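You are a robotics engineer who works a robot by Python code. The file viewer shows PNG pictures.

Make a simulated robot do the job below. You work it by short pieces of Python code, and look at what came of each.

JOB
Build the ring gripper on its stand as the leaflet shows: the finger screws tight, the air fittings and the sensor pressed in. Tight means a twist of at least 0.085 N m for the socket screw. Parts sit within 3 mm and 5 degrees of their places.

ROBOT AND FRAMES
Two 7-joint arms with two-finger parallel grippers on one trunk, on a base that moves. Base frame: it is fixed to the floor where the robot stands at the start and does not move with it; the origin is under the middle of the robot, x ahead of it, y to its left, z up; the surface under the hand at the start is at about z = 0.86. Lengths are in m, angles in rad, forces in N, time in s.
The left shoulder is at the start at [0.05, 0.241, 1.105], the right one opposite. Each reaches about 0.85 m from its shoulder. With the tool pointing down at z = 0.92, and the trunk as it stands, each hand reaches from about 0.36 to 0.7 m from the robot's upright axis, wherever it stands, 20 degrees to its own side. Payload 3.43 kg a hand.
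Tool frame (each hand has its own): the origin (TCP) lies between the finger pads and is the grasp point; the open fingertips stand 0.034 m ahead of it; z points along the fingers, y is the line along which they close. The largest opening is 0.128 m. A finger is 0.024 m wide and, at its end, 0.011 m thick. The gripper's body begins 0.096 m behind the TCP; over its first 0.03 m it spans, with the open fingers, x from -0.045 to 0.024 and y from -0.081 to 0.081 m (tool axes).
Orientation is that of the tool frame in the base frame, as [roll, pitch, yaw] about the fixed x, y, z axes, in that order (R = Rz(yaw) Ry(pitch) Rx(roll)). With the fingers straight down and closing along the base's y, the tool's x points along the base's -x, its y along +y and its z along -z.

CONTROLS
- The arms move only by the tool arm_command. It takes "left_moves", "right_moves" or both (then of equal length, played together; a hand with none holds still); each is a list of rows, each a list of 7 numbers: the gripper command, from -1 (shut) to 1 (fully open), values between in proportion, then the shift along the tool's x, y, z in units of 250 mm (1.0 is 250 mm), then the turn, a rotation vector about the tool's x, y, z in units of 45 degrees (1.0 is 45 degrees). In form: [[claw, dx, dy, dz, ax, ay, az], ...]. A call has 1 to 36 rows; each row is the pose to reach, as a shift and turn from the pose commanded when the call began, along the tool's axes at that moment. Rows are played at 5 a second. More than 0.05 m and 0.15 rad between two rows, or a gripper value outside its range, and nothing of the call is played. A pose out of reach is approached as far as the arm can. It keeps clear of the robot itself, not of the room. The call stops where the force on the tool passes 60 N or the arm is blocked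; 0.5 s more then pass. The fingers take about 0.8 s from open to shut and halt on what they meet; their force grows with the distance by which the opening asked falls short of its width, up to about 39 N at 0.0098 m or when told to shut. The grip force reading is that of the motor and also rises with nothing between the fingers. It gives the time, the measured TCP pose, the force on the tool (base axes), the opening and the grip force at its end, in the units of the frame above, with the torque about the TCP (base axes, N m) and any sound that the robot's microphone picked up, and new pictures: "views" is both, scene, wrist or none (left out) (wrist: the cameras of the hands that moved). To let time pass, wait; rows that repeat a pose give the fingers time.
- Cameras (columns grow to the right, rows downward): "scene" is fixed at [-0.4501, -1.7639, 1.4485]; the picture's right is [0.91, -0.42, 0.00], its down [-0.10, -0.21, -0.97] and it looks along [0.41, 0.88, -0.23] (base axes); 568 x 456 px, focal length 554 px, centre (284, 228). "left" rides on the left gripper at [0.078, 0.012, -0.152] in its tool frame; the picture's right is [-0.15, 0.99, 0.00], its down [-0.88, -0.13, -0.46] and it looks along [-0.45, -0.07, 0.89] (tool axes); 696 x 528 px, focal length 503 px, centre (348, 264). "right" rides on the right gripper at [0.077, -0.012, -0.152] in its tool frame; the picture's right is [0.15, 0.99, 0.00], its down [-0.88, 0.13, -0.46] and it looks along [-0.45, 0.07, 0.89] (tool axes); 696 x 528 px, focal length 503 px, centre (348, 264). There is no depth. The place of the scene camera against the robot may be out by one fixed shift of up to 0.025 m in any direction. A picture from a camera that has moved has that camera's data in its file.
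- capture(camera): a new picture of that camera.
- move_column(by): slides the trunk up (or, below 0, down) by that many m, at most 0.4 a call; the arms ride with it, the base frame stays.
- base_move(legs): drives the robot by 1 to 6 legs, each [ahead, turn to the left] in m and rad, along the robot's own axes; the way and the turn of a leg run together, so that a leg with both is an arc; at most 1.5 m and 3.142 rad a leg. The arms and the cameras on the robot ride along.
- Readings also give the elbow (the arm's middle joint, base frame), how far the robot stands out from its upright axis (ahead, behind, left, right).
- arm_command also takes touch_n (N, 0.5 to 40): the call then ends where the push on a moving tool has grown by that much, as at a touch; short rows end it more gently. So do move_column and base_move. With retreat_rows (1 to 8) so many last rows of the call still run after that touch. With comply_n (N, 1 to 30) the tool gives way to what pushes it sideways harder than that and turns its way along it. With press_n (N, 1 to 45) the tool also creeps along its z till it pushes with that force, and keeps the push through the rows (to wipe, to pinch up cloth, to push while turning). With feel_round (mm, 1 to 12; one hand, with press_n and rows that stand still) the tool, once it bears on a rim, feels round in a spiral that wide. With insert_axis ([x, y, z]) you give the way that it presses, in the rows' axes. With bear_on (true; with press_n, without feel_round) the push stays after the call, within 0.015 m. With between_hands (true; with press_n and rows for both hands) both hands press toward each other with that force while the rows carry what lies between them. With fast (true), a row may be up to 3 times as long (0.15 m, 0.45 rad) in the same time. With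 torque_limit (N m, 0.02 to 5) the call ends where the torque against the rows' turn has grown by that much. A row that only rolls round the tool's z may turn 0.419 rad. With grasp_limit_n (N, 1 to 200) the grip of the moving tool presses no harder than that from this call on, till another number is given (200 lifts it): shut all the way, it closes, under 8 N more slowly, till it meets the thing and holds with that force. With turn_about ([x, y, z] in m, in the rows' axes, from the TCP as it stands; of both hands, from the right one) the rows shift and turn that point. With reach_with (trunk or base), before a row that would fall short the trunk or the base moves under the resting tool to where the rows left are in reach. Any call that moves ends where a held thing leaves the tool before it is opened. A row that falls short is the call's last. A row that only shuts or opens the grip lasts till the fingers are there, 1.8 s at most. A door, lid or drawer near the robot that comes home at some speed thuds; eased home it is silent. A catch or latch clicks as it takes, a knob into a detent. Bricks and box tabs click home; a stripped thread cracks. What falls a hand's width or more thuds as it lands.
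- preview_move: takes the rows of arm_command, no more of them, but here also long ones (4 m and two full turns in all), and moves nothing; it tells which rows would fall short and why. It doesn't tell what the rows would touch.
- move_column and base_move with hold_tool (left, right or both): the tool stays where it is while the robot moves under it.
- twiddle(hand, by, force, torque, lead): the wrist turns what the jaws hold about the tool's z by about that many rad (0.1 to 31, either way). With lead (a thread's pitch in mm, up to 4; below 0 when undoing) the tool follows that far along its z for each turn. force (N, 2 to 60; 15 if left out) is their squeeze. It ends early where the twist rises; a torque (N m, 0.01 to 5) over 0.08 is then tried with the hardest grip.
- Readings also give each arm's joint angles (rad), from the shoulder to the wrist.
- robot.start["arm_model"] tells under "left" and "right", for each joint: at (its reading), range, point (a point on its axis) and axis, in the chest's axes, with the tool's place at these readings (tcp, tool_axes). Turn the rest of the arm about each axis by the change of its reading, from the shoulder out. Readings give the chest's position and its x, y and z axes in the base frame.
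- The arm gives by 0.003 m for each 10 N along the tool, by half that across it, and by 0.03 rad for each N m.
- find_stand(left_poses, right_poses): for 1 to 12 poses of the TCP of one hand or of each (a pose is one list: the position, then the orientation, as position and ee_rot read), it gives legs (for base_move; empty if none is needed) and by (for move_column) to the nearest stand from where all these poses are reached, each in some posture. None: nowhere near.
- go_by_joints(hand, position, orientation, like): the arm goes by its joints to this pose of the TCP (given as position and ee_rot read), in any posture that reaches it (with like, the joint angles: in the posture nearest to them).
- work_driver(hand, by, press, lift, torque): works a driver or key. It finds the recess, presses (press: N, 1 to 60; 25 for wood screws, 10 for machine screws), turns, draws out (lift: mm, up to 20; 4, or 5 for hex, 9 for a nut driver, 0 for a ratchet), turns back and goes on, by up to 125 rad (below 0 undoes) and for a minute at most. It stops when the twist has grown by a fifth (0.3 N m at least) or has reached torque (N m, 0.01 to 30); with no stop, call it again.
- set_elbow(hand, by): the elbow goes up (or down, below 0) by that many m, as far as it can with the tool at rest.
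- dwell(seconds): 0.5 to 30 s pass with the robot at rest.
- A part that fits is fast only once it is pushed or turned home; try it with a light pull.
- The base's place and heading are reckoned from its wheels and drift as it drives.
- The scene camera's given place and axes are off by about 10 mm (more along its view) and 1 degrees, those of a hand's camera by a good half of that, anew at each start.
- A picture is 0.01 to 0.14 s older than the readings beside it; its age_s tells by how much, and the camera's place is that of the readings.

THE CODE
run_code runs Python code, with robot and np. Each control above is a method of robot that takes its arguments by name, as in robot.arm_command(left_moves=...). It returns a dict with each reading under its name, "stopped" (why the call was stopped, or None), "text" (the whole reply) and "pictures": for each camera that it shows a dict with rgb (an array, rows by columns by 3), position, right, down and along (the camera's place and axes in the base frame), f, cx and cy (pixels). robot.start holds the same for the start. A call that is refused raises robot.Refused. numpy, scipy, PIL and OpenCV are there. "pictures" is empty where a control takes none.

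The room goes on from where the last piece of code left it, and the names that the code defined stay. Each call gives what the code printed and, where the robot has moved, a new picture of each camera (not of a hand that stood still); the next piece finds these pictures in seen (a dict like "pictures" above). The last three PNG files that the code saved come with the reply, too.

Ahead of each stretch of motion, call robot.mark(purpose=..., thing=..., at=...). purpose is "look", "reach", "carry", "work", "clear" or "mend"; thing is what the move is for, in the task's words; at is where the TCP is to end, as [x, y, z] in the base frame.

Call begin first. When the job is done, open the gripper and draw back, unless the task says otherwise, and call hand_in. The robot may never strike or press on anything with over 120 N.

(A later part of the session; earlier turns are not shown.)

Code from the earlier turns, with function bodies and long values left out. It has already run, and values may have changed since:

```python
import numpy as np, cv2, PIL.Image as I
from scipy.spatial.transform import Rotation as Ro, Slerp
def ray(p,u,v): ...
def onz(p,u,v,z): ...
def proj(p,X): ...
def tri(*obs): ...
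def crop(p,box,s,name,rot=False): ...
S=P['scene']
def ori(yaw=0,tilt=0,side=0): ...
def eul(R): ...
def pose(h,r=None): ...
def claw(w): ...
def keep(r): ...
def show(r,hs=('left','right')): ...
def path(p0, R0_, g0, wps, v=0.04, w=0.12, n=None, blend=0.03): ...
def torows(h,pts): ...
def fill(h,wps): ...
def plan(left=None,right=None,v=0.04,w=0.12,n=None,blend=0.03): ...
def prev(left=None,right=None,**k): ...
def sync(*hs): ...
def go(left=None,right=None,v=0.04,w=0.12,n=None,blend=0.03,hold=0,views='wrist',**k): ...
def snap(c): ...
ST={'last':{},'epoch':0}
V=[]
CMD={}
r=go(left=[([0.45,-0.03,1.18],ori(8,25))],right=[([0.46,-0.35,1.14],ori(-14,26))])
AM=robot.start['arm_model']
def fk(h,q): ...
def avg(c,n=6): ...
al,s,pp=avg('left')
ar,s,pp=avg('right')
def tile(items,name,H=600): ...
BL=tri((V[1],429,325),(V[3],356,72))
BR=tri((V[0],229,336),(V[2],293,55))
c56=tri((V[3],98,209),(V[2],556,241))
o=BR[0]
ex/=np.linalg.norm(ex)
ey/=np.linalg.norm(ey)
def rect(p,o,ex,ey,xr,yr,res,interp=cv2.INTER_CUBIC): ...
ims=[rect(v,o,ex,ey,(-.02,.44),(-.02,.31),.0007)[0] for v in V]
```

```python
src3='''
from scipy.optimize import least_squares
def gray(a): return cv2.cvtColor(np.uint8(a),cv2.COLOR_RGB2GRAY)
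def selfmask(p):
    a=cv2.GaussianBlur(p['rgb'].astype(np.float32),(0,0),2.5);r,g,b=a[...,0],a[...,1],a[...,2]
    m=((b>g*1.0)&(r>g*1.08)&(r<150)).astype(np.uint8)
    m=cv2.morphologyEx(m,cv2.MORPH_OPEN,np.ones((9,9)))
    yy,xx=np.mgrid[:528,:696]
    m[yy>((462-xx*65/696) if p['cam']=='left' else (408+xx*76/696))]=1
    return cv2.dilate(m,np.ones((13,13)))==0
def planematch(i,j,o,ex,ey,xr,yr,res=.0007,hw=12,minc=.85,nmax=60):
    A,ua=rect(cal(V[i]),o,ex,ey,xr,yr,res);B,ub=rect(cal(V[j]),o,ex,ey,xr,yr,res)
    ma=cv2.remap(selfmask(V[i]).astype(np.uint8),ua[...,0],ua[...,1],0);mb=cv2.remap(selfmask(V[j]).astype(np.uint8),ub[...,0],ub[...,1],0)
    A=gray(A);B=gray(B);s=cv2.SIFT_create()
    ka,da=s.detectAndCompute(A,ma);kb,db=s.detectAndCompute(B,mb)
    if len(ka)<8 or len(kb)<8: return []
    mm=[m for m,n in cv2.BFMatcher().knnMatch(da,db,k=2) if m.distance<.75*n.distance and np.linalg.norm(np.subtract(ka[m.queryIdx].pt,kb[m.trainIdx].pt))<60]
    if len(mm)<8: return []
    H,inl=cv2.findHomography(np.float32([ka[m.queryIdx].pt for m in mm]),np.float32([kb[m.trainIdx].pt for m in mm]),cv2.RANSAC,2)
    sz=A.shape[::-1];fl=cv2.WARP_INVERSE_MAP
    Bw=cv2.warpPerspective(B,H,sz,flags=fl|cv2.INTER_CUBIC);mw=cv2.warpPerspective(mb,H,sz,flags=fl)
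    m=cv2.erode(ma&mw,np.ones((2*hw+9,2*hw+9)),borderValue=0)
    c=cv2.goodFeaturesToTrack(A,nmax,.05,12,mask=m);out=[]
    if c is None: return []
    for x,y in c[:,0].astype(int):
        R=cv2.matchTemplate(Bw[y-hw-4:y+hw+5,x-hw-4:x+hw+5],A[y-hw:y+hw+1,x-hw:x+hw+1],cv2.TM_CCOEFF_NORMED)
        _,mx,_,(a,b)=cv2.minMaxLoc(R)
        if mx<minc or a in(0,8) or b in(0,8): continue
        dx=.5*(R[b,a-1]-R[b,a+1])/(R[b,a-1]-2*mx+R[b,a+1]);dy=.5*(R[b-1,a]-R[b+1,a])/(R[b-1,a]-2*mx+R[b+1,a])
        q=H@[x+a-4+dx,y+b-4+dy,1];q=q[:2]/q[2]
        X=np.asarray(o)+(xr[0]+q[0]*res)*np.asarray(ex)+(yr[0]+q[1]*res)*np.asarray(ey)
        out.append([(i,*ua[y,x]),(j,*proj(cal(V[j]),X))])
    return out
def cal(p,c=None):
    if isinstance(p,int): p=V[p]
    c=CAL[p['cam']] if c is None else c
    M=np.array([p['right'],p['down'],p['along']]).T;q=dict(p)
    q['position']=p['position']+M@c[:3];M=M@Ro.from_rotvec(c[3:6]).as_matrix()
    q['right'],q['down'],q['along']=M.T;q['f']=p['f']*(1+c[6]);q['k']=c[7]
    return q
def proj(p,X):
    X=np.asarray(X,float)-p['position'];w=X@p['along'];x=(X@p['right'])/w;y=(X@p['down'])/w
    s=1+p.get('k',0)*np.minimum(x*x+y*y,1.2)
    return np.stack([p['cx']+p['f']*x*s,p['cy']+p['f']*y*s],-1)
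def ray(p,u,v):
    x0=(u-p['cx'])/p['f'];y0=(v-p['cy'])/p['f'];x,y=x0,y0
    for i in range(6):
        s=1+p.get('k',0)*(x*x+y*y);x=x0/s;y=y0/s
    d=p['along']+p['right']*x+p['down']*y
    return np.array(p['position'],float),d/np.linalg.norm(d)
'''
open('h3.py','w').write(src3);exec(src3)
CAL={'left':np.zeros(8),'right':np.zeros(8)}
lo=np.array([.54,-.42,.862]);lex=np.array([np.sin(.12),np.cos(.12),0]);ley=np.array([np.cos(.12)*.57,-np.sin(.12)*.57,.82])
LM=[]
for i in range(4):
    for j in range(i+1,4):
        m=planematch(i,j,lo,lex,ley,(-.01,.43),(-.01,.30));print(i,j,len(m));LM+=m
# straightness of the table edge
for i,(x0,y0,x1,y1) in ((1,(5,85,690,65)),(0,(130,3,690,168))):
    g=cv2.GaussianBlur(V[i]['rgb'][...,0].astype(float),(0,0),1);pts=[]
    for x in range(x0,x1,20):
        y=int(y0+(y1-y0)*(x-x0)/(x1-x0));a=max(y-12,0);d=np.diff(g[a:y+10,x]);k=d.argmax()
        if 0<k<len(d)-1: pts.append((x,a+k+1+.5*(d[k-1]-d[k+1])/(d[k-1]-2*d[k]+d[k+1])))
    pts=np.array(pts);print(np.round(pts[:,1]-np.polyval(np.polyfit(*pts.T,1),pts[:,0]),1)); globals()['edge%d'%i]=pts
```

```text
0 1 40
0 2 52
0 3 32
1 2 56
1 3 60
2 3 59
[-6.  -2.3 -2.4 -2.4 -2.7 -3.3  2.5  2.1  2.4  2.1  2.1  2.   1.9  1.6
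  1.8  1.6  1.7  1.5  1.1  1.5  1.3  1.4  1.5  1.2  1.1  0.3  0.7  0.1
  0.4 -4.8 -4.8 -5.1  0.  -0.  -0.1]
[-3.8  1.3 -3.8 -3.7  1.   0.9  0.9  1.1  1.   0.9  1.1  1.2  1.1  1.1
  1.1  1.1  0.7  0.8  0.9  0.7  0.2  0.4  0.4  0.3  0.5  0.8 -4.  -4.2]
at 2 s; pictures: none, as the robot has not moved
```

```python
src4='''
def fitcal(tracks,extra=None,sf=.01,sk=.02,sp=.0003,sr=.0006,verbose=True):
    ids=sorted({o[0] for t in tracks for o in t});ix={v:k for k,v in enumerate(ids)}
    ob=np.array([(n,o[0],o[1],o[2],o[3] if len(o)>3 else .4) for n,t in enumerate(tracks) for o in t]);tn=ob[:,0].astype(int);vn=ob[:,1].astype(int)
    def cams(x):
        C={}
        for i in ids:
            c=(x[:8] if V[i]['cam']=='left' else x[8:16]).copy();c[:6]+=x[16+6*ix[i]:22+6*ix[i]];C[i]=cal(V[i],c)
        return C
    def solve(x):
        C=cams(x);O=np.zeros((len(ob),3));D=O.copy()
        for i in ids:
            m=vn==i;p=C[i];x0=(ob[m,2]-p['cx'])/p['f'];y0=(ob[m,3]-p['cy'])/p['f'];a,b=x0,y0
            for _ in range(4):
                s=1+p['k']*(a*a+b*b);a=x0/s;b=y0/s
            D[m]=p['along']+a[:,None]*p['right']+b[:,None]*p['down'];O[m]=p['position']
        D/=np.linalg.norm(D,axis=1)[:,None];M=np.eye(3)-D[:,:,None]*D[:,None,:];w=np.ones(len(ob))
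        for _ in range(2):
            A=np.zeros((len(tracks),3,3));B=np.zeros((len(tracks),3));Mw=M*w[:,None,None]
            np.add.at(A,tn,Mw);np.add.at(B,tn,np.einsum('nij,nj->ni',Mw,O));X=np.linalg.solve(A,B[...,None])[...,0]
            w=1/((X[tn]-O)**2).sum(1)/ob[:,4]**2
        E=np.zeros((len(ob),2))
        for i in ids:
            m=vn==i;E[m]=proj(C[i],X[tn[m]])-ob[m,2:4]
        return X,E,C
    sig=np.r_[np.tile([.004]*3+[.008]*3+[sf,sk],2),np.tile([sp]*3+[sr]*3,len(ids))]
    def f(y):
        x=y*sig;X,E,C=solve(x);e=(E/ob[:,4:5]).ravel();e=np.sign(e)*np.sqrt(8*(np.sqrt(1+e*e/4)-1))
        return np.r_[e,y,extra(X,x) if extra else []]
    s=least_squares(f,np.zeros(len(sig)),diff_step=None);x=s.x*sig;X,E,C=solve(x)
    sd=np.sqrt(np.diag(np.linalg.inv(s.jac.T@s.jac)))*sig
    if verbose:
        print('rms',E.std(),'cost',s.cost);print('left',x[:8],'+-',sd[:8]);print('right',x[8:16],'+-',sd[8:16]);print('view offs max',np.round(np.abs(s.x[16:]).reshape(-1,6).max(1),1))
    return x,X,E,C
'''
open('h4.py','w').write(src4);exec(src4)
MAN=[[(1,429,325,1),(3,356,72,1)],[(0,229,336,1),(2,293,55,1)],[(1,568,365,1),(3,516,142,1)],[(1,291,297,1),(3,163,8,1),(0,481,359,1),(2,651,17,1)],[(1,354,296,1),(3,256,17,1)],[(1,320,301,1),(3,203,15,1),(0,527,376,1)]]
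for sf,sk in((1e-4,1e-4),(.02,.05)):
    x,X,E,C=fitcal(MAN+LM,sf=sf,sk=sk);print(X[:6])
    Y=X[6:]-X[6:].mean(0);u,s,vt=np.linalg.svd(Y,full_matrices=False);print(vt[2],(Y@vt[2]).std())
```

```text
rms 0.07709485104649931 cost 18.743871778490732
left [-0.0002  0.0014  0.0053 -0.0054  0.0002 -0.0117  0.     -0.    ] +- [0.0027 0.0025 0.0015 0.0041 0.0027 0.0018 0.0001 0.0001]
right [ 0.001  -0.0025 -0.0034  0.0073  0.0033 -0.0071 -0.     -0.    ] +- [0.0023 0.0025 0.0018 0.0038 0.0034 0.0019 0.0001 0.0001]
view offs max [0.2 0.2 0.1 0.2]
[[ 0.5615 -0.0027  0.8888]
 [ 0.5269 -0.4152  0.8716]
 [ 0.6312  0.1534  0.9002]
 [ 0.5113 -0.1544  0.8772]
 [ 0.5187 -0.0832  0.8776]
 [ 0.5018 -0.1178  0.9087]]
[ 0.8666 -0.0904 -0.4907] 0.000953293047868442
rms 0.07733528674752753 cost 18.161920536075602
left [-0.0008  0.0012  0.0027 -0.0063 -0.0001 -0.012   0.0058  0.0011] +- [0.003  0.0026 0.0033 0.0045 0.0037 0.0019 0.0068 0.006 ]
right [ 0.001  -0.0024 -0.0022  0.0072  0.0023 -0.0073 -0.0021 -0.003 ] +- [0.0026 0.0027 0.0032 0.0045 0.0038 0.002  0.007  0.0051]
view offs max [0.2 0.2 0.1 0.2]
[[ 0.5617 -0.0035  0.8886]
 [ 0.5268 -0.4156  0.8721]
 [ 0.6305  0.152   0.9012]
 [ 0.5111 -0.155   0.8777]
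 [ 0.5183 -0.0839  0.8786]
 [ 0.5016 -0.1185  0.9091]]
[ 0.8677 -0.0907 -0.4888] 0.0008954257955817482
at 2 s; pictures: none, as the robot has not moved
```

```python
def mount(h):
    ps=[];Rs=[]
    for v in V:
        if v['cam']==h:
            p,R=v['tcp'];ps.append(R.T@(v['position']-p));Rs.append(R.T@np.array([v['right'],v['down'],v['along']]).T)
    return np.mean(ps,0),Ro.from_matrix(np.array(Rs)).mean().as_matrix()
def toolcam(h,rgb=None):
    p,M=MT[h];return dict(position=p,right=M[:,0],down=M[:,1],along=M[:,2],f=502.9,cx=348.,cy=264.,cam=h,rgb=rgb)
MT={h:mount(h) for h in CMD}
def zoom(p,box,s=8,pts=(),gain=1,step=10,lines=()):
    a=p['rgb'] if isinstance(p,dict) else (V[p]['rgb'] if isinstance(p,int) else p)
    box=[int(b) for b in box]
    a=np.uint8(255*(np.clip(a/255.,0,1))**(1/gain))
    im=np.array(I.fromarray(a).crop(box).resize(((box[2]-box[0])*s,(box[3]-box[1])*s),I.BICUBIC))
    for x in range(-(-box[0]//step)*step,box[2],step):
        cv2.line(im,((x-box[0])*s,0),((x-box[0])*s,8),(0,255,255),1);cv2.putText(im,str(x),((x-box[0])*s-12,20),0,.4,(0,255,255),1)
    for y in range(-(-box[1]//step)*step,box[3],step):
        cv2.line(im,(0,(y-box[1])*s),(8,(y-box[1])*s),(0,255,255),1);cv2.putText(im,str(y),(10,(y-box[1])*s+4),0,.4,(0,255,255),1)
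    for u,v in pts: cv2.drawMarker(im,(int((u-box[0])*s),int((v-box[1])*s)),(0,255,0),cv2.MARKER_CROSS,9,1)
    for l in lines: cv2.polylines(im,[np.int32(((np.array(l)-box[:2])*s-.5)*16)],False,(0,255,0),1,cv2.LINE_AA,4)
    return im
def save(name,*ims):
    H=max(i.shape[0] for i in ims);I.fromarray(np.hstack([np.pad(i,((0,H-i.shape[0]),(0,0),(0,0))) for i in ims])).save(name)
tips=np.array([[sx*.012,sy*.064,.034] for sy in(-1,1) for sx in (1,-1)])
for h,i,n in(('left',1,'a.png'),('right',0,'b.png')):
    uv=proj(toolcam(h),tips);print(h,uv,proj(cal(toolcam(h),x[:8] if h=='left' else x[8:16]),tips))
    save(n,zoom(i,(110,160,220,310),6,uv,1.6),zoom(i,(470,160,580,310),6,uv,1.6))
```

```text
left [[181.406  221.8032]
 [198.3444 274.5739]
 [507.9971 176.3219]
 [508.0638 233.7367]] [[180.7013 212.7552]
 [197.4434 266.9458]
 [514.7575 170.0997]
 [513.7518 228.9679]]
right [[185.6371 170.1519]
 [185.527  227.769 ]
 [511.2069 216.3968]
 [494.3828 269.2735]] [[184.9257 180.2211]
 [184.2961 236.6372]
 [505.6042 227.8803]
 [488.9724 279.5818]]
at 2 s; pictures: a.png, b.png
```

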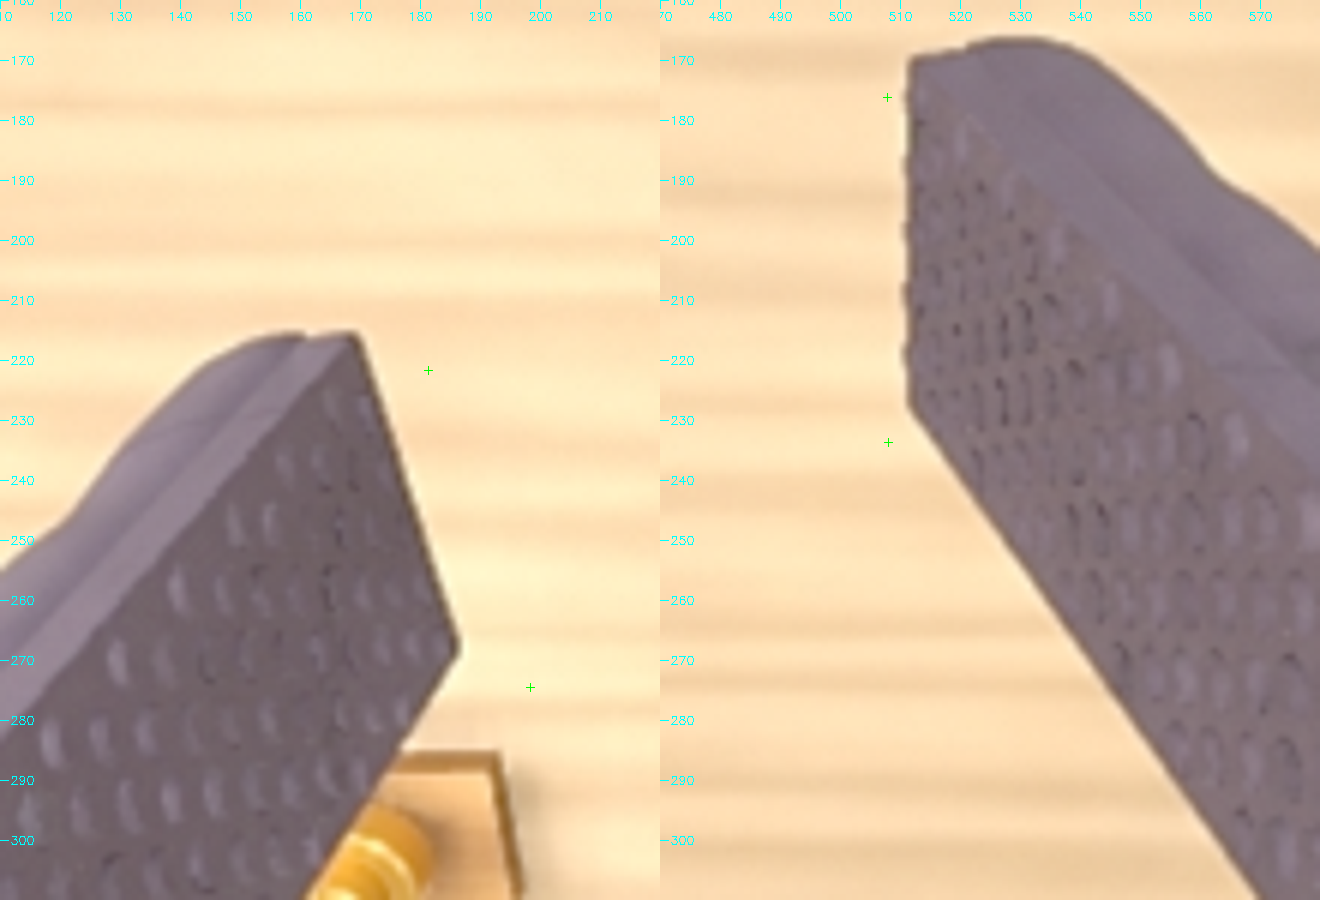

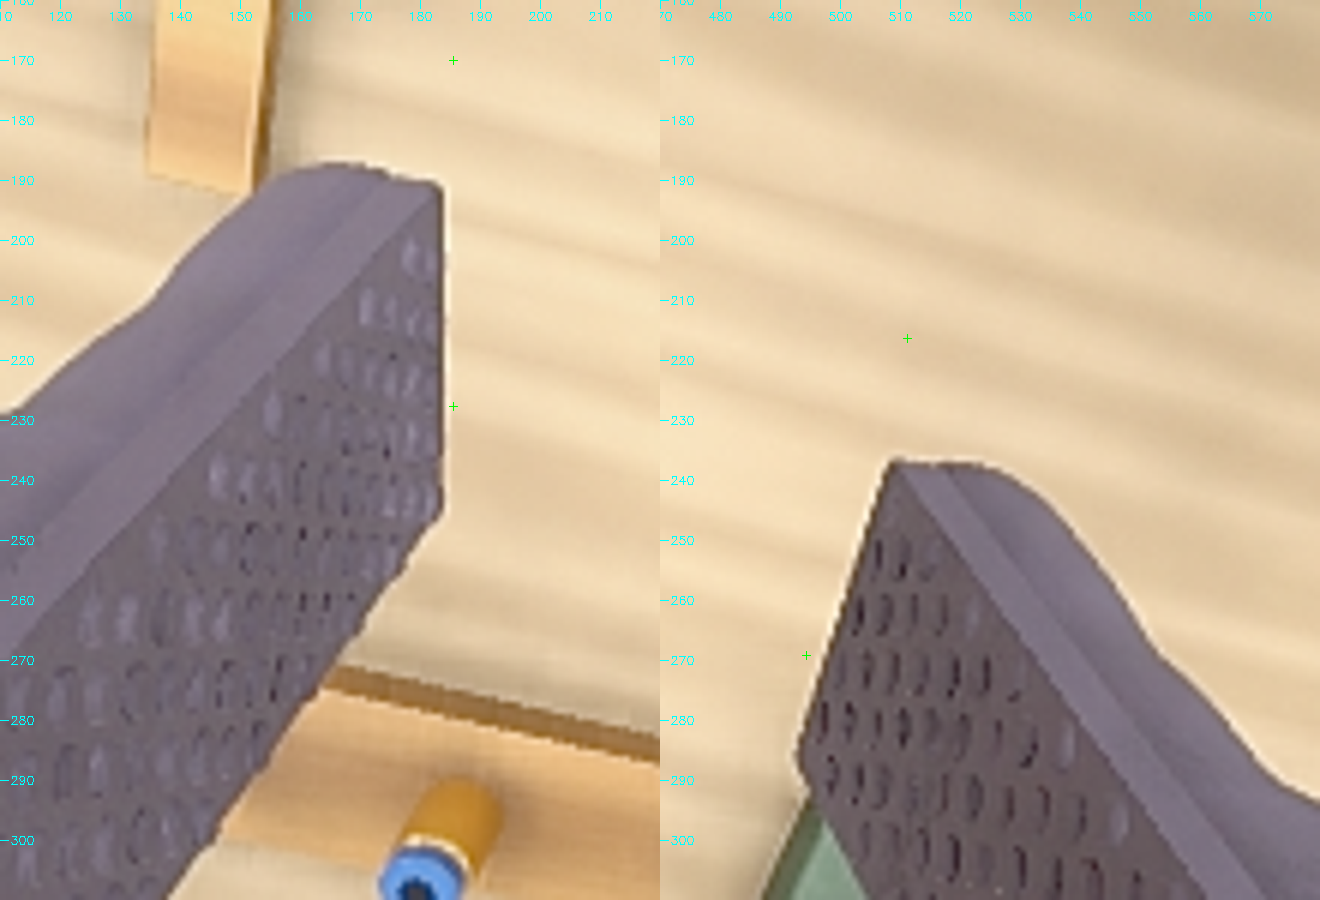

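```python
from scipy.ndimage import map_coordinates, gaussian_filter1d
def edgepts(img,a,b,n=10,r=5,sign=0):
    g=np.asarray(img,float);g=g.mean(2) if g.ndim==3 else g
    a=np.array(a,float);b=np.array(b,float);d=(b-a)/np.linalg.norm(b-a);nn=np.array([-d[1],d[0]]);ts=np.arange(-r,r,.1);o=[]
    for s in np.linspace(0,1,n):
        c=a+(b-a)*s
        pr=np.mean([map_coordinates(g,((c+k*d)[:,None]+nn[:,None]*ts-.5)[::-1],order=1,mode='nearest') for k in(-2,-1,0,1,2)],0)
        dd=gaussian_filter1d(pr,6,order=1);k=np.argmax(np.abs(dd) if sign==0 else sign*dd);o.append(c+nn*ts[k])
    return np.array(o)
EG={'left':[edgepts(V[3]['rgb'],(160,312),(75,447)),edgepts(V[1]['rgb'],(515,233),(575,318)),edgepts(V[1]['rgb'],(80,456),(520,413),n=6)],
'right':[edgepts(V[0]['rgb'],(140,305),(68,410)),edgepts(V[2]['rgb'],(552,398),(590,468)),edgepts(V[2]['rgb'],(80,417),(570,472),n=6)]}
for h in EG:
    for e in EG[h]: print(np.round(e[:,1]-np.polyval(np.polyfit(*e.T,1),e[:,0]),1),e[0],e[-1])
save('a.png',zoom(3,(30,485,85,528),6,gain=2),zoom(3,(510,440,565,490),6,gain=2),zoom(2,(125,450,180,500),6,gain=2),zoom(2,(545,490,595,528),6,gain=2))
```

```text
[-0.7  0.7 -0.2 -0.1 -0.3 -0.6  2.3 -0.5 -0.2 -0.5] [159.4923 311.6803] [ 75.0846 447.0533]
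[-0.   0.1 -0.   0.  -0.1  0.   0.1 -0.   0.  -0.1] [514.9183 233.0577] [575.2451 317.827 ]
[ 0.3 -0.1 -0.5  0.1  0.1  0.1] [ 80.0681 456.6967] [519.9805 412.8009]
[-0.  -0.2  0.9 -0.5 -0.7  0.9 -0.8  0.6 -0.9  0.7] [140.9897 305.6786] [ 68.4948 410.3393]
[-0.5 -0.5 -0.5 -0.5  2.3  1.4 -0.5 -0.1 -0.5 -0.5] [551.3848 398.334 ] [588.5938 468.7633]
[ 0.2  0.3  0.5 -2.1  0.5  0.6] [ 79.7211 419.4844] [569.8773 473.0931]
at 2 s; pictures: a.png
```

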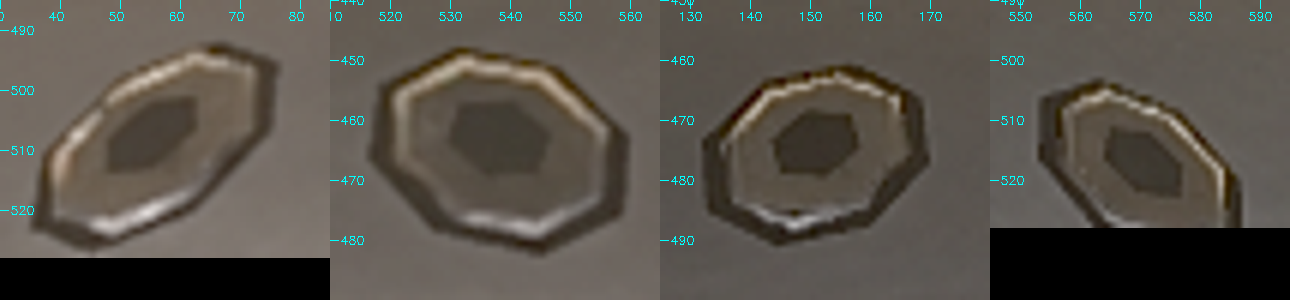

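```python
src4=src4.replace("def fitcal(tracks,extra=None,","def fitcal(tracks,extra=None,xs=(),").replace("len(ids))]","len(ids)),xs]").replace("extra(X,x)","extra(X,x,x[len(x)-len(xs):])").replace("np.abs(s.x[16:])","np.abs(s.x[16:16+6*len(ids)])").replace("    return x,X,E,C","        print('extra',x[len(x)-len(xs):])\n    return x,X,E,C")
exec(src4)
TIP={'left':np.array([(169.8,215.2),(186.7,268),(511.3,169.5),(511.3,227.7)]),'right':np.array([(183.8,190.7),(183.8,245.5),(508.7,236.2),(492.7,287)])}
SCR={'left':np.array([(55.3,507.5),(538.3,463)]),'right':np.array([(151,474),(570.5,517)])}
def ldist(ab,pts):
    d=ab[1]-ab[0];d=d/np.linalg.norm(d);return (pts-ab[0])@np.array([-d[1],d[0]])
XS=[.0005,.0005,.0007,.0003, .02,.02,.02,.001, .003,.0005, .02]
MORETIPS=[]
def gripres(x,e):
    o=[]
    for h,c in(('left',x[:8]),('right',x[8:16])):
        p=cal(toolcam(h),c)
        t=np.array([[sx*(.012+e[0])+e[3],sy*(.064+e[1]),.034+e[2]] for sy in(-1,1) for sx in (1,-1)])
        o+=list((proj(p,t)-TIP[h]).ravel()/.6)
        o+=list((proj(p,[[.024+e[4],sy*(.03+e[5])+e[7],-.11+e[6]] for sy in(-1,1)])-SCR[h]).ravel()/.7)
        for k,sy in((0,-1),(1,1)):
            a=t[1+2*k];o+=list(ldist(proj(p,[a,a+[e[8],sy*e[9],-.08]]),EG[h][k])/2)
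        o+=list(ldist(proj(p,[[.024+e[10],-.03,-.1],[.024+e[10],.03,-.1]]),EG[h][2])/1.5)
        for hh,w,sx,sy,u,v in MORETIPS:
            if hh==h: o+=list((proj(p,[sx*(.012+e[0])+e[3],sy*(w/2+e[1]),.034+e[2]])-[u,v])/.7)
    return np.array(o)
def extra(X,x,e):
    Y=X[6:6+len(LM)];Y=Y-Y.mean(0);n=np.linalg.eigh(Y.T@Y)[1][:,0];n*=np.sign(n[0])
    return np.r_[gripres(x,e),Y@n/.003]
x,X,E,C=fitcal(MAN+LM,extra,XS,sf=.003,sk=.003);print(X[:6]);print(np.round(gripres(x,x[-len(XS):]),1))
```

```text
rms 0.0772269588251447 cost 40.721201101193444
left [ 0.002   0.0009  0.0074 -0.0053 -0.0008 -0.008  -0.0004  0.0011] +- [0.0004 0.0007 0.0011 0.0029 0.0017 0.0008 0.0019 0.002 ]
right [ 0.0001 -0.0064 -0.0015  0.0044  0.0033 -0.0033 -0.0005 -0.0009] +- [0.0004 0.0007 0.0011 0.0028 0.0019 0.0008 0.0021 0.0022]
view offs max [0.8 1.  0.8 1.1]
extra [-0.0004  0.0004 -0.0003  0.      0.0004 -0.0012  0.0057 -0.0004  0.0003
 -0.      0.0041]
[[ 0.5656 -0.0003  0.882 ]
 [ 0.5297 -0.4172  0.8633]
 [ 0.6322  0.1549  0.8991]
 [ 0.5139 -0.1533  0.8708]
 [ 0.5219 -0.0815  0.871 ]
 [ 0.5044 -0.1163  0.9027]]
[-0.5 -0.4  0.3  0.7  0.4  0.5 -0.6  0.7 -0.1  0.7  0.2 -0.1  0.2 -0.1
  0.2  0.2  0.2  0.4 -0.4  0.4  0.3  0.5 -0.2 -0.1 -0.1 -0.1 -0.1 -0.
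  0.   0.   0.1  0.1  0.4  0.2  0.   0.4  0.5  0.5  0.2 -0.8 -0.3 -1.1
 -0.1  0.8 -0.5 -0.5  0.3 -0.6 -0.2 -0.1  0.   0.1 -0.2  0.2  0.2 -0.2
  0.2 -0.2  0.3 -0.2  0.1  0.1  0.1  0.1  0.7  0.5  0.1  0.2  0.1  0.1
 -0.1 -0.1 -0.  -1.9 -0.2 -0.2]
at 2 s; pictures: none, as the robot has not moved
```

```python
CAL={'left':x[:8].copy(),'right':x[8:16].copy()}
c0,c1,c2,c3=[cal(i) for i in range(4)]
print('fingerC',onz(c3,385,205,.865),'fingerA',onz(c3,612,18,.865),'fingerB',onz(c0,124,400,.865),onz(c2,203,162,.865),'blue edge',[onz(c2,*q,.87) for q in((198,243),(190,256),(178,260))])
print('edge',onz(c1,100,82,.86),onz(c1,600,68,.86),onz(c0,150,10,.86),onz(c0,600,143,.86))
print('back',onz(c3,400,298,.86),onz(c3,550,301,.86),onz(c2,170,292,.86),onz(c2,260,298,.86))
print('bench right side',onz(c2,3,180,.86),onz(c2,55,252,.86))
print('key',onz(c0,58,117,.872),onz(c0,165,153,.872),onz(c0,52,148,.872))
print('leg',onz(c1,117,60,.1),onz(c1,562,46,.1))
for X_,uv in (([.5139,-.1533,.871],None),([.53,-.417,.863],(270+560/5,150+655/5)),(onz(c2,210,168,.86),(270+808/5,150+698/5))): print(proj(S,X_),uv)
print(onz(S,479,290.6,.87))
save('a.png',zoom(S,(110,200,330,456),4,step=20))
for nm,a in (('blue',dict(right_poses=[[.76,-.615,.895]+eul(ori(-20))])),('blue30',dict(right_poses=[[.745,-.61,.895]+eul(ori(-20,30))])),('C',dict(left_poses=[[.745,.045,.915]+eul(ori(0))])),('B',dict(right_poses=[[.64,-.525,.915]+eul(ori(0))])),
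  ('all',dict(left_poses=[[.745,.045,.915]+eul(ori(0)),[.48,-.115,1.05]+eul(ori(0))],right_poses=[[.64,-.525,.915]+eul(ori(0)),[.48,-.115,1.05]+eul(ori(0))]))):
    print(nm,robot.find_stand(**a)['text'])
```

```text
fingerC [0.7495 0.0403 0.865 ] fingerA [0.5307 0.2196 0.865 ] fingerB [ 0.6314 -0.5285  0.865 ] [ 0.6351 -0.5286  0.865 ] blue edge [array([ 0.7533, -0.574 ,  0.87  ]), array([ 0.7776, -0.5928,  0.87  ]), array([ 0.7851, -0.6112,  0.87  ])]
edge [ 0.2599 -0.2911  0.86  ] [0.3131 0.179  0.86  ] [ 0.2346 -0.4911  0.86  ] [ 0.281  -0.1086  0.86  ]
back [0.9573 0.0784 0.86  ] [0.9832 0.3197 0.86  ] [ 0.8694 -0.6583  0.86  ] [ 0.8853 -0.5326  0.86  ]
bench right side [ 0.6538 -0.7634  0.86  ] [ 0.7778 -0.7772  0.86  ]
key [ 0.3248 -0.5638  0.872 ] [ 0.342  -0.4773  0.872 ] [ 0.3518 -0.5716  0.872 ]
leg [ 0.2677 -0.6048  0.1   ] [0.3818 0.425  0.1   ]
[342.0338 266.9238] None
[389.6709 291.5771] (382.0, 281.0)
[443.1721 298.2091] (431.6, 289.6)
[ 0.7745 -0.5406  0.87  ]
blue legs: [[0.0, -1.571], [0.45, 0.0], [0.0, 2.618]]
by: 0.0
blue30 legs: [[0.0, -1.107], [0.1677, 0.0], [0.0, 1.368]]
by: 0.0
C legs: [[0.0, 0.785], [0.1061, 0.0], [0.0, -1.833]]
by: 0.0
B legs: [[0.0, -1.107], [0.1677, 0.0], [0.0, 1.368]]
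by: 0.0
all legs: None
by: None
at 2 s; pictures: scene, a.png
```

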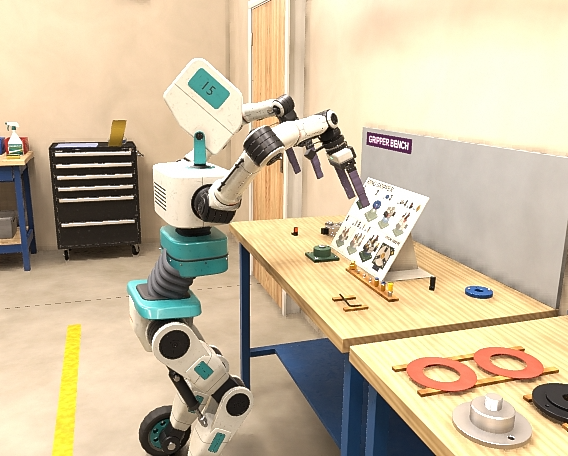

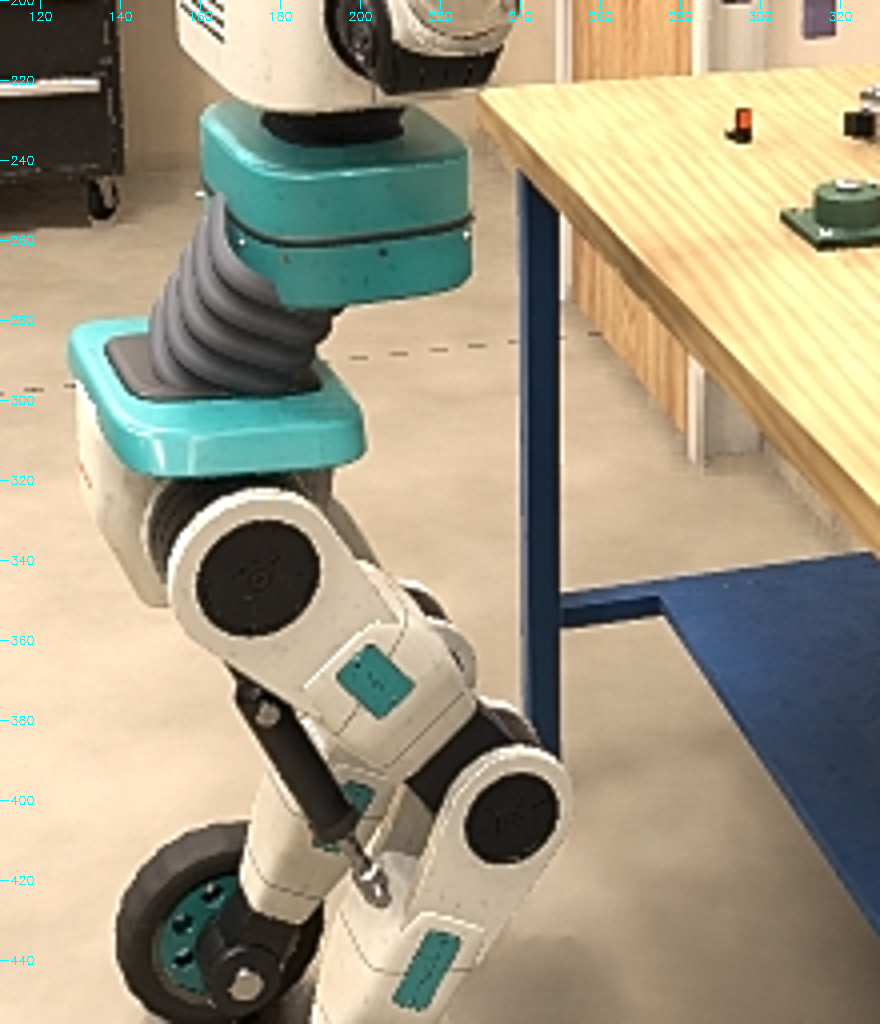

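```python
def ik(h,p,R,q0=None,tries=6,seed=0):
    rg=np.array(AM[h]['range']);rs=np.random.RandomState(seed);best=None
    def f(q):
        a,B=fk(h,q);return np.r_[(a-p)*1000,Ro.from_matrix(B@R.T).as_rotvec()*300,.3*((q-rg.mean(1))/(rg[:,1]-rg[:,0])*2)**3]
    for t in range(tries):
        q=np.clip(q0 if (t==0 and q0 is not None) else rs.uniform(rg[:,0],rg[:,1]),rg[:,0]+.01,rg[:,1]-.01)
        s=least_squares(f,q,bounds=(rg[:,0],rg[:,1]),max_nfev=40)
        if best is None or s.cost<best.cost: best=s
        if best.cost<.1: break
    return np.round(best.x,2),round(float(np.linalg.norm(best.fun[:6])),1)
for e in (.035,.2,.4,.6,.8):
    q=list(AM['right']['at']);q[3]=e;a,B=fk('right',q);print(e,np.linalg.norm(a-B[:,2]*.236-[.05,-.2411,0]))
BY=-6.5
def tobase(u,v,hd):
    Rb=Ro.from_euler('z',BY,degrees=True).as_matrix();return Rb@[u,v,0],Ro.from_euler('z',BY+hd,degrees=True).as_matrix()
tests={'blue25':('right',[.735,-.61,.895],ori(-205,-25)),'blue30':('right',[.732,-.61,.895],ori(-205,-30)),'B':('right',[.64,-.52,.915],ori(-120)),'C':('left',[.75,.048,.915],ori(70)),'key':('right',[.335,-.52,.897],ori(-100)),
'standL':('left',[.482,-.114,.96],ori(0)),'standR':('right',[.482,-.114,.93],ori(-90,-25)),'standR2':('right',[.482,-.114,.93],ori(90,-25)),'fit':('right',[.43,-.1,.99],ori(-90)),'drvL':('left',[.46,-.08,1.1],ori(90)),'drvR':('right',[.46,-.14,1.1],ori(-90))}
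for cand in ((.1,-.07,0),(.1,0,0)):
    b,Rb=tobase(*cand);print(cand)
    for k,(h,p,R) in tests.items():
        pp=Rb.T@(np.array(p)-b);print('  ',k,robot.find_stand(**{h+'_poses':[list(map(float,pp))+eul(Rb.T@R)]})['text'].replace('\n',' '))
```

```text
0.035 0.6106380244559149
0.2 0.6109741723049424
0.4 0.605813079937534
0.6 0.5946005862132289
0.8 0.5774488203559457
(0.1, -0.07, 0)
   blue25 legs: [[0.0, -0.785], [0.1061, 0.0], [0.0, 0.785]] by: 0.0
   blue30 legs: [[0.075, 0.0]] by: 0.0
   B legs: [[0.075, 0.0]] by: 0.0
   C legs: [[0.075, 0.0], [0.0, -0.262]] by: 0.0
   key legs: [] by: 0.0
   standL legs: [] by: 0.0
   standR legs: [] by: 0.0
   standR2 legs: [] by: 0.0
   fit legs: [] by: 0.0
   drvL legs: [] by: 0.0
   drvR legs: [[0.0, 0.785], [0.1061, 0.0], [0.0, -0.785]] by: 0.0
(0.1, 0, 0)
   blue25 legs: [[0.0, -1.107], [0.1677, 0.0], [0.0, 1.107]] by: 0.0
   blue30 legs: [[0.0, -0.785], [0.1061, 0.0], [0.0, 0.785]] by: 0.0
   B legs: [[0.0, -0.785], [0.1061, 0.0], [0.0, 0.785]] by: 0.0
   C legs: [[0.075, 0.0], [0.0, -0.262]] by: 0.0
   key legs: [] by: 0.0
   standL legs: [] by: 0.0
   standR legs: [] by: 0.0
   standR2 legs: [] by: 0.0
   fit legs: [] by: 0.0
   drvL legs: [] by: 0.0
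   drvR legs: [[0.0, -1.571], [-0.075, 0.0], [0.0, 1.571]] by: 0.0
at 2 s; pictures: scene
```

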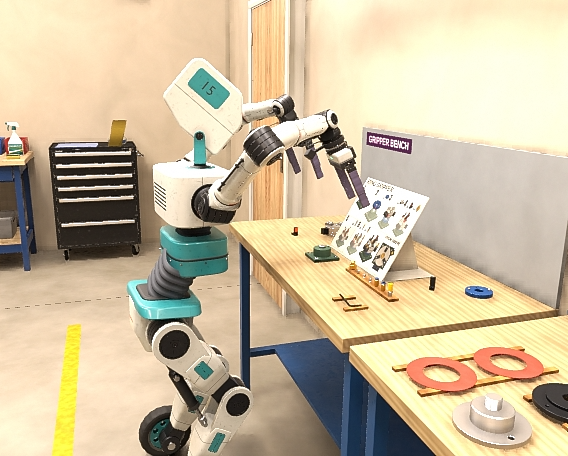

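```python
for cand in ((.1,-.07,0),):
    b,Rb=tobase(*cand);print(cand)
    for k,(h,p,R) in tests.items():
        pp=Rb.T@(np.array(p)-b);RR=Rb.T@R;w_=pp-RR[:,2]*.236-[.05,.241 if h=='left' else -.241,1.105]
        print('  ',k,pp,round(np.linalg.norm(w_),3),ik(h,pp-[0,0,1.105],RR,ST['last'][h+'_joint angles'],tries=3))
for d in (.54,.56,.58,.595,.605):
    print(d);prev(right=[([.5,-.4,1.05],ori(-80)),([.05+d*.94,-.241-d*.342,.915],ori(-120))])
    prev(left=[([.5,.1,1.05],ori(40)),([.05+d,.241,.915],ori(70))])
```

```text
(0.1, -0.07, 0)
   blue25 [ 0.6993 -0.4529  0.895 ] 0.583 (array([ 1.4 ,  0.64, -1.08,  0.74, -2.11,  1.32,  0.36]), 0.0)
   blue30 [ 0.6963 -0.4532  0.895 ] 0.562 (array([ 1.27,  0.7 , -0.91,  0.94, -2.26,  1.31,  0.43]), 0.0)
   B [ 0.5948 -0.3742  0.915 ] 0.563 (array([-1.15,  2.56,  0.77,  0.94, -0.95,  1.37, -1.02]), 0.0)
   C [0.6397 0.2026 0.915 ] 0.593 (array([ 1.69,  0.24, -1.72,  0.63, -1.4 ,  1.6 , -1.43]), 0.0)
   key [ 0.2917 -0.4087  0.897 ] 0.296 (array([ 0.44,  1.9 , -0.51,  2.26, -1.37,  1.35, -0.99]), 0.0)
   standL [0.3918 0.0113 0.96  ] 0.422 (array([ 1.99,  0.27, -1.75,  1.75, -1.18,  1.45, -1.61]), 0.0)
   standR [0.3918 0.0113 0.93  ] 0.387 (array([ 1.74,  0.52, -1.64,  1.9 , -1.28,  1.12, -0.35]), 0.0)
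   standR2 [0.3918 0.0113 0.93  ] 0.484 (array([-1.15,  2.57,  1.39,  2.11, -1.36,  1.52,  2.92]), 169.3)
   fit [0.3386 0.0193 0.99  ] 0.407 (array([ 2.15,  0.18, -1.75,  1.82, -1.03,  1.39, -0.15]), 0.0)
   drvL [0.3661 0.0426 1.1   ] 0.439 (array([ 2.34,  0.34, -1.74,  1.67, -0.84,  1.61, -0.17]), 0.0)
   drvR [ 0.3729 -0.017   1.1   ] 0.456 (array([ 2.6 ,  0.16, -2.08,  1.59, -0.55,  1.42, -0.62]), 0.0)
0.54
18 rows: every row is in reach
13 rows: every row is in reach
0.56
18 rows: every row is in reach
13 rows: every row is in reach
0.58
18 rows: every row is in reach
14 rows: every row is in reach
0.595
18 rows: right hand would fall short: row 18 (row 18: joint 1, 2 at its end (1 is at the shoulder); short by 0.016 m and 0.052 rad; another posture of the arm reaches the last pose; with reach_with the robot looks for a place from which the rows are in reach)
14 rows: every row is in reach
0.605
18 rows: right hand would fall short: row 17, 18 (row 17: joint 1, 2 at its end (1 is at the shoulder); short by 0.015 m and 0.052 rad; another posture of the arm reaches the last pose; with reach_with the robot looks for a place from which the rows are in reach)
14 rows: every row is in reach
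at 2 s; pictures: scene
```

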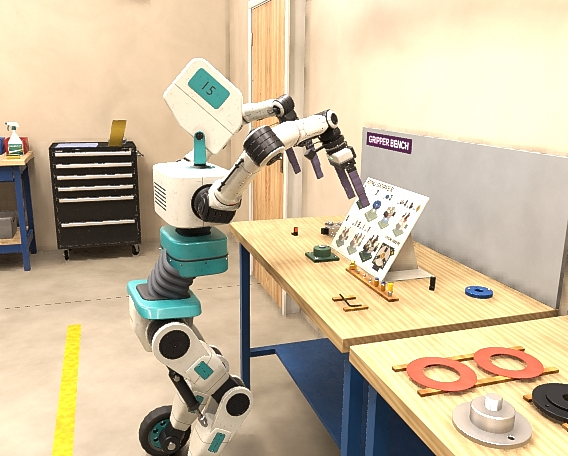

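```python
b,Rb=tobase(.10,-.085,0);a=np.arctan2(b[1],b[0]);d=np.linalg.norm(b)
legs=[[0,float(a)],[float(d),0],[0,float(np.radians(BY)-a)]];print(legs)
robot.mark(purpose='reach',thing='blue adapter plate',at=list(map(float,b+Rb@pose('right')[0])))
r=robot.base_move(legs=legs);ST['epoch']=1;keep(r);sync();print(r['text'])
snap('right');snap('left');
```

```text
[[0, -0.8179404656218492], [0.13124404748406687, 0], [0, 0.7044940642422177]]
time_s: 6.9
left_position: [0.3745, -0.4445, 1.1786]
left_ee_rot: [-3.141, 0.441, 2.457]
left_ft_force: [-0.2, 0.3, -0.7]
left_ft_torque: [0.02, 0.02, -0.02]
left_gripper_width: 0.1279
left_gripper_force: 0.0
left_joint angles: [2.386, 0.058, -1.641, 1.335, -1.21, 1.672, -1.742]
left_elbow: [0.4458, -0.1254, 1.3281]
right_position: [0.1437, -0.6669, 1.1415]
right_ee_rot: [-3.141, 0.456, 2.073]
right_ft_force: [0.9, 0.2, 0.1]
right_ft_torque: [-0.03, 0.01, 0.0]
right_gripper_width: 0.1282
right_gripper_force: 0.1
right_joint angles: [-0.176, 2.258, 0.6, 1.827, -1.154, 1.379, -2.306]
right_elbow: [-0.1894, -0.4915, 1.3029]
the trunk leant on something, up to 27 N
trunk travel left (down, up): [-0.276, 0.126]
robot x, y, heading: [0.0904, -0.0939, -0.823]
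stands out: [0.5, 0.28, 0.299, 0.548]
chest position: [0.0888, -0.0944, 1.1039]
chest axes: [[0.679, -0.7342, 0.0007], [0.7342, 0.679, 0.0], [-0.0005, 0.0005, 1.0]]
stops so far: 1
stopped in leg 3: the robot was blocked (trunk on something outside, left, 0.83 m up); the commanded pose is now the measured one
view 4 right
view 5 left
at 7 s; pictures: scene, right, left
```

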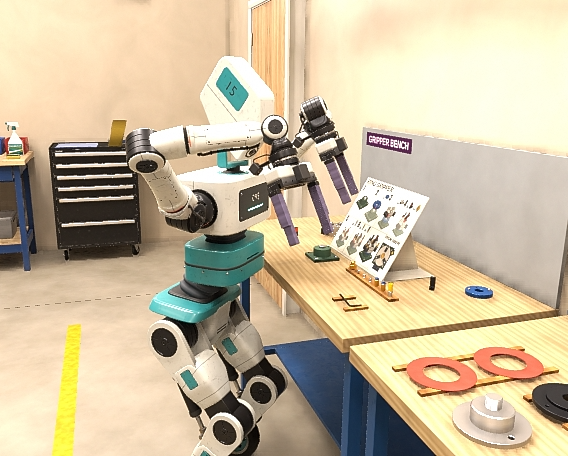

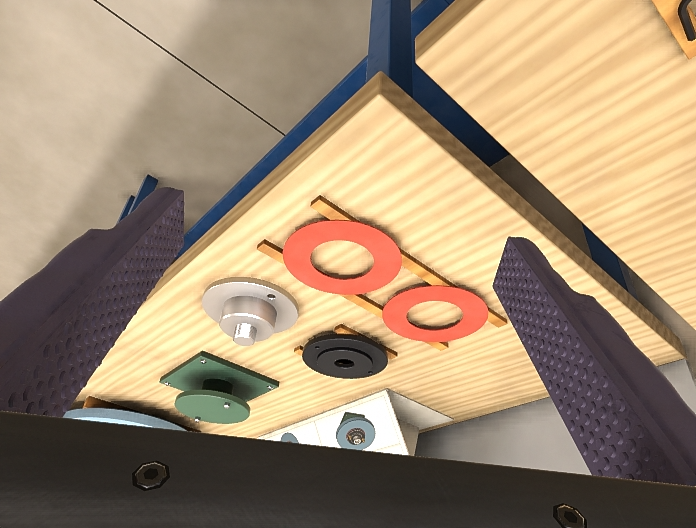

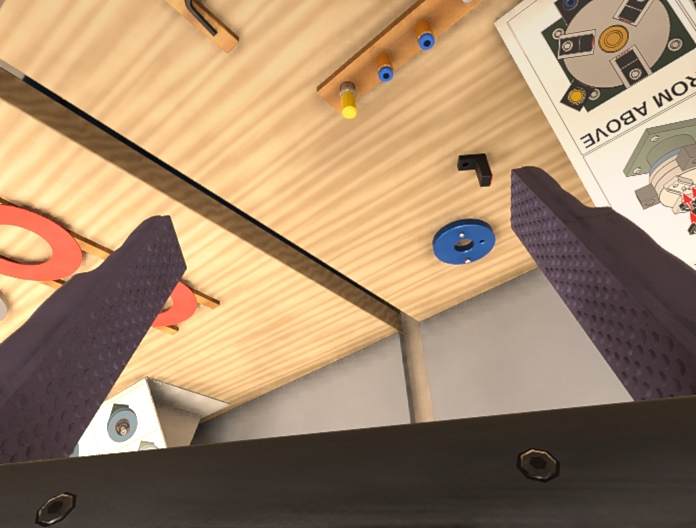

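```python
S2=robot.capture(camera='scene')['pictures']['scene']
c5=cal(5)
print('edge/strip check: blue',onz(c5,464,243,.87),'hole',onz(c5,482,241,.87),'pins',onz(c5,462,236,.875),onz(c5,468,262,.875),'B',onz(c5,467,163,.865),'leaflet corner',onz(c5,495,22,.863))
pts3=np.array([[.5297,-.4172,.863],onz(cal(2),210,168,.86),onz(c5,464,243,.87),[.482,-.114,.905],[.535,.212,.86]])
uv=np.array([(382,281),(431.6,289.6),(479,290.6),(321.6,246.4),(295,235)])
p0,R0r=V[0]['tcp'];pts3=np.vstack([pts3,p0+R0r@[0,-.07,.034],p0+R0r@[0,.068,.034]]);uv=np.vstack([uv,(315,209.6),(294,200.8)])
s=least_squares(lambda c:np.r_[(proj(cal(S,np.r_[c,0,0]),pts3)-uv).ravel(),c/.017],np.zeros(6));CS=np.r_[s.x,0,0];print(s.x,s.fun.round(1))
Sc=cal(S,CS)
def box(b,hd,f,bk,w,z):
    Rz=Ro.from_euler('z',hd).as_matrix();return proj(Sc,np.array([[f,w,z],[f,-w,z],[bk,-w,z],[bk,w,z],[f,w,z]])@Rz.T+b)
save('a.png',zoom(S,(140,210,250,300),6,lines=[box([0,0,0],0,.15,-.05,.12,.89),box([0,0,0],0,.15,-.05,.12,.83)]),zoom(S2,(170,215,280,305),6,lines=[box([.0888,-.0944,0],-.823,.15,-.05,.12,.89)]))
```

```text
edge/strip check: blue [ 0.7532 -0.5951  0.87  ] hole [ 0.7682 -0.5775  0.87  ] pins [ 0.7341 -0.5855  0.875 ] [ 0.7848 -0.6127  0.875 ] B [ 0.6483 -0.5134  0.865 ] leaflet corner [ 0.5385 -0.4045  0.863 ]
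[ 0.0039  0.0057 -0.0075 -0.0158  0.0092 -0.0188] [-0.6  1.5  2.6  0.3 -1.7 -1.   0.4 -0.3 -0.1  0.  -0.4 -0.2 -0.2 -0.3
  0.2  0.3 -0.4 -0.9  0.5 -1.1]
at 7 s; pictures: a.png
```

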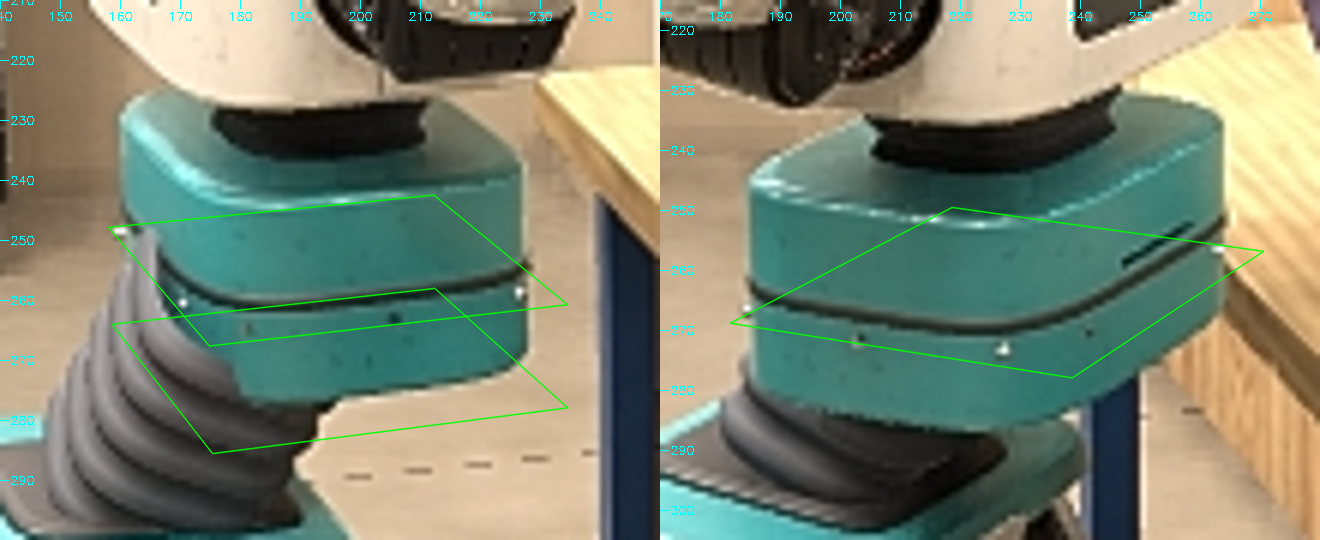

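```python
robot.mark(purpose='mend',thing='stand at the bench',at=[0.51,-0.48,1.14])
r=robot.base_move(legs=[[-.022,0],[0,.73],[.02,0]]);ST['epoch']=2;keep(r);sync();print(r['text'])
snap('right');snap('left');
```

```text
time_s: 10.4
left_position: [0.5362, -0.1748, 1.1798]
left_ee_rot: [3.14, 0.441, 3.137]
left_ft_force: [-0.3, -0.8, 0.6]
left_ft_torque: [-0.02, 0.0, 0.01]
left_gripper_width: 0.1279
left_gripper_force: 0.1
left_joint angles: [2.384, 0.056, -1.639, 1.333, -1.21, 1.672, -1.742]
left_elbow: [0.3903, 0.1155, 1.3296]
right_position: [0.4986, -0.4917, 1.1399]
right_ee_rot: [-3.14, 0.455, 2.753]
right_ft_force: [-0.4, -0.4, -0.3]
right_ft_torque: [0.0, -0.02, 0.0]
right_gripper_width: 0.1282
right_gripper_force: 0.1
right_joint angles: [-0.175, 2.258, 0.6, 1.829, -1.154, 1.379, -2.306]
right_elbow: [0.1254, -0.5667, 1.308]
the trunk leant on something, up to 10 N
trunk travel left (down, up): [-0.276, 0.125]
robot x, y, heading: [0.0963, -0.0818, -0.142]
stands out: [0.501, 0.28, 0.299, 0.548]
chest position: [0.0953, -0.0813, 1.1038]
chest axes: [[0.9895, -0.1445, 0.0003], [0.1445, 0.9895, 0.0], [-0.0003, 0.0, 1.0]]
stops so far: 1
view 6 right
view 7 left
at 10 s; pictures: scene, right, left
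```

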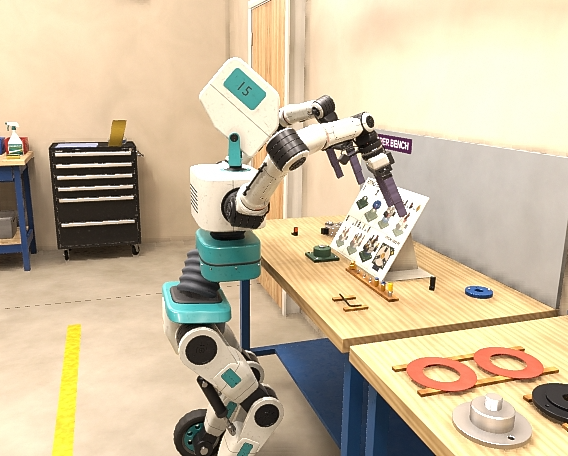

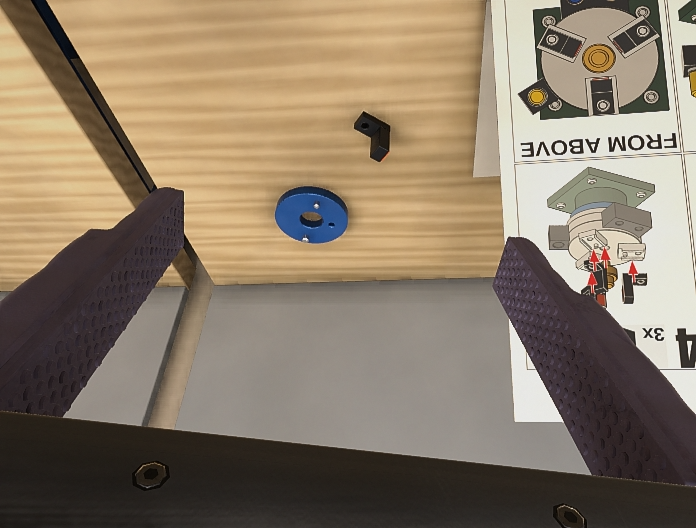

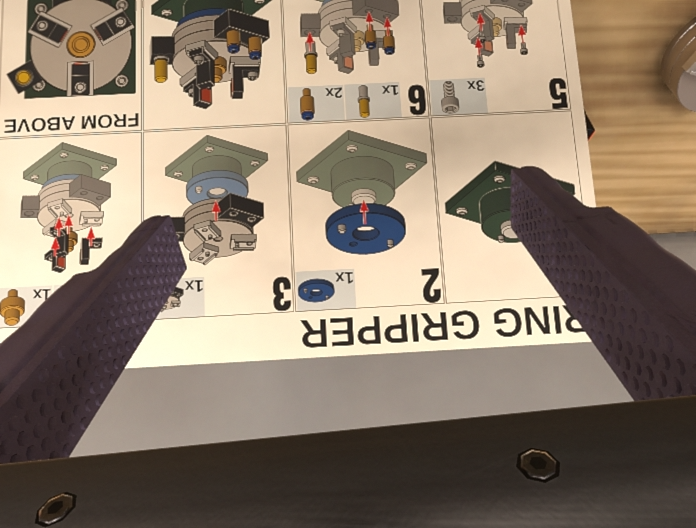

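```python
def moved(p,t):
    Rz=Ro.from_euler('z',t[2]).as_matrix();q=dict(p);q['position']=Rz@p['position']+[t[0],t[1],0]
    for k in('right','down','along'): q[k]=Rz@p[k]
    return q
src4=src4.replace("C[i]=cal(V[i],c)","C[i]=cal(V[i] if V[i]['epoch']==2 else moved(V[i],x[-6:-3] if V[i]['epoch']==0 else x[-3:]),c)")
exec(src4)
LM2=[]
for i,j in((2,7),(3,7),(1,7),(2,6),(6,7),(2,5),(5,6)):
    m=planematch(i,j,lo,lex,ley,(-.01,.43),(-.01,.30),nmax=30);print(i,j,len(m));LM2+=m
LM=LM[::2]+LM2
XS2=XS+[.02,.02,.04]*2
save('a.png',zoom(6,(265,100,405,255),5),zoom(5,(420,140,510,275),6))
x,X,E,C=fitcal(MAN+LM,extra,XS2,sf=.002,sk=.002);print(X[:6])
```

```text
2 7 30
3 7 30
1 7 30
2 6 30
6 7 30
2 5 29
5 6 30
rms 0.07270706423337554 cost 43.700155060067296
left [ 0.0022  0.0012  0.0072 -0.0039 -0.0016 -0.0077  0.0001  0.0015] +- [0.0003 0.0006 0.001  0.0023 0.0014 0.0007 0.0014 0.0014]
right [ 0.0002 -0.0061 -0.0016  0.0057  0.0032 -0.0028 -0.001  -0.0011] +- [0.0004 0.0006 0.0011 0.0022 0.0017 0.0008 0.0015 0.0016]
view offs max [1.2 0.8 0.6 1.5 0.5 1.3 1.4]
extra [-0.0004  0.0004 -0.0003  0.      0.0001 -0.0011  0.0056 -0.0004  0.0002
 -0.      0.0037  0.0021  0.0007 -0.0024  0.004   0.0031 -0.0288]
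[[ 0.5666 -0.0015  0.8832]
 [ 0.5299 -0.4175  0.864 ]
 [ 0.6324  0.1525  0.9014]
 [ 0.5148 -0.154   0.8716]
 [ 0.523  -0.0824  0.8719]
 [ 0.5055 -0.1171  0.9034]]
at 10 s; pictures: a.png
```

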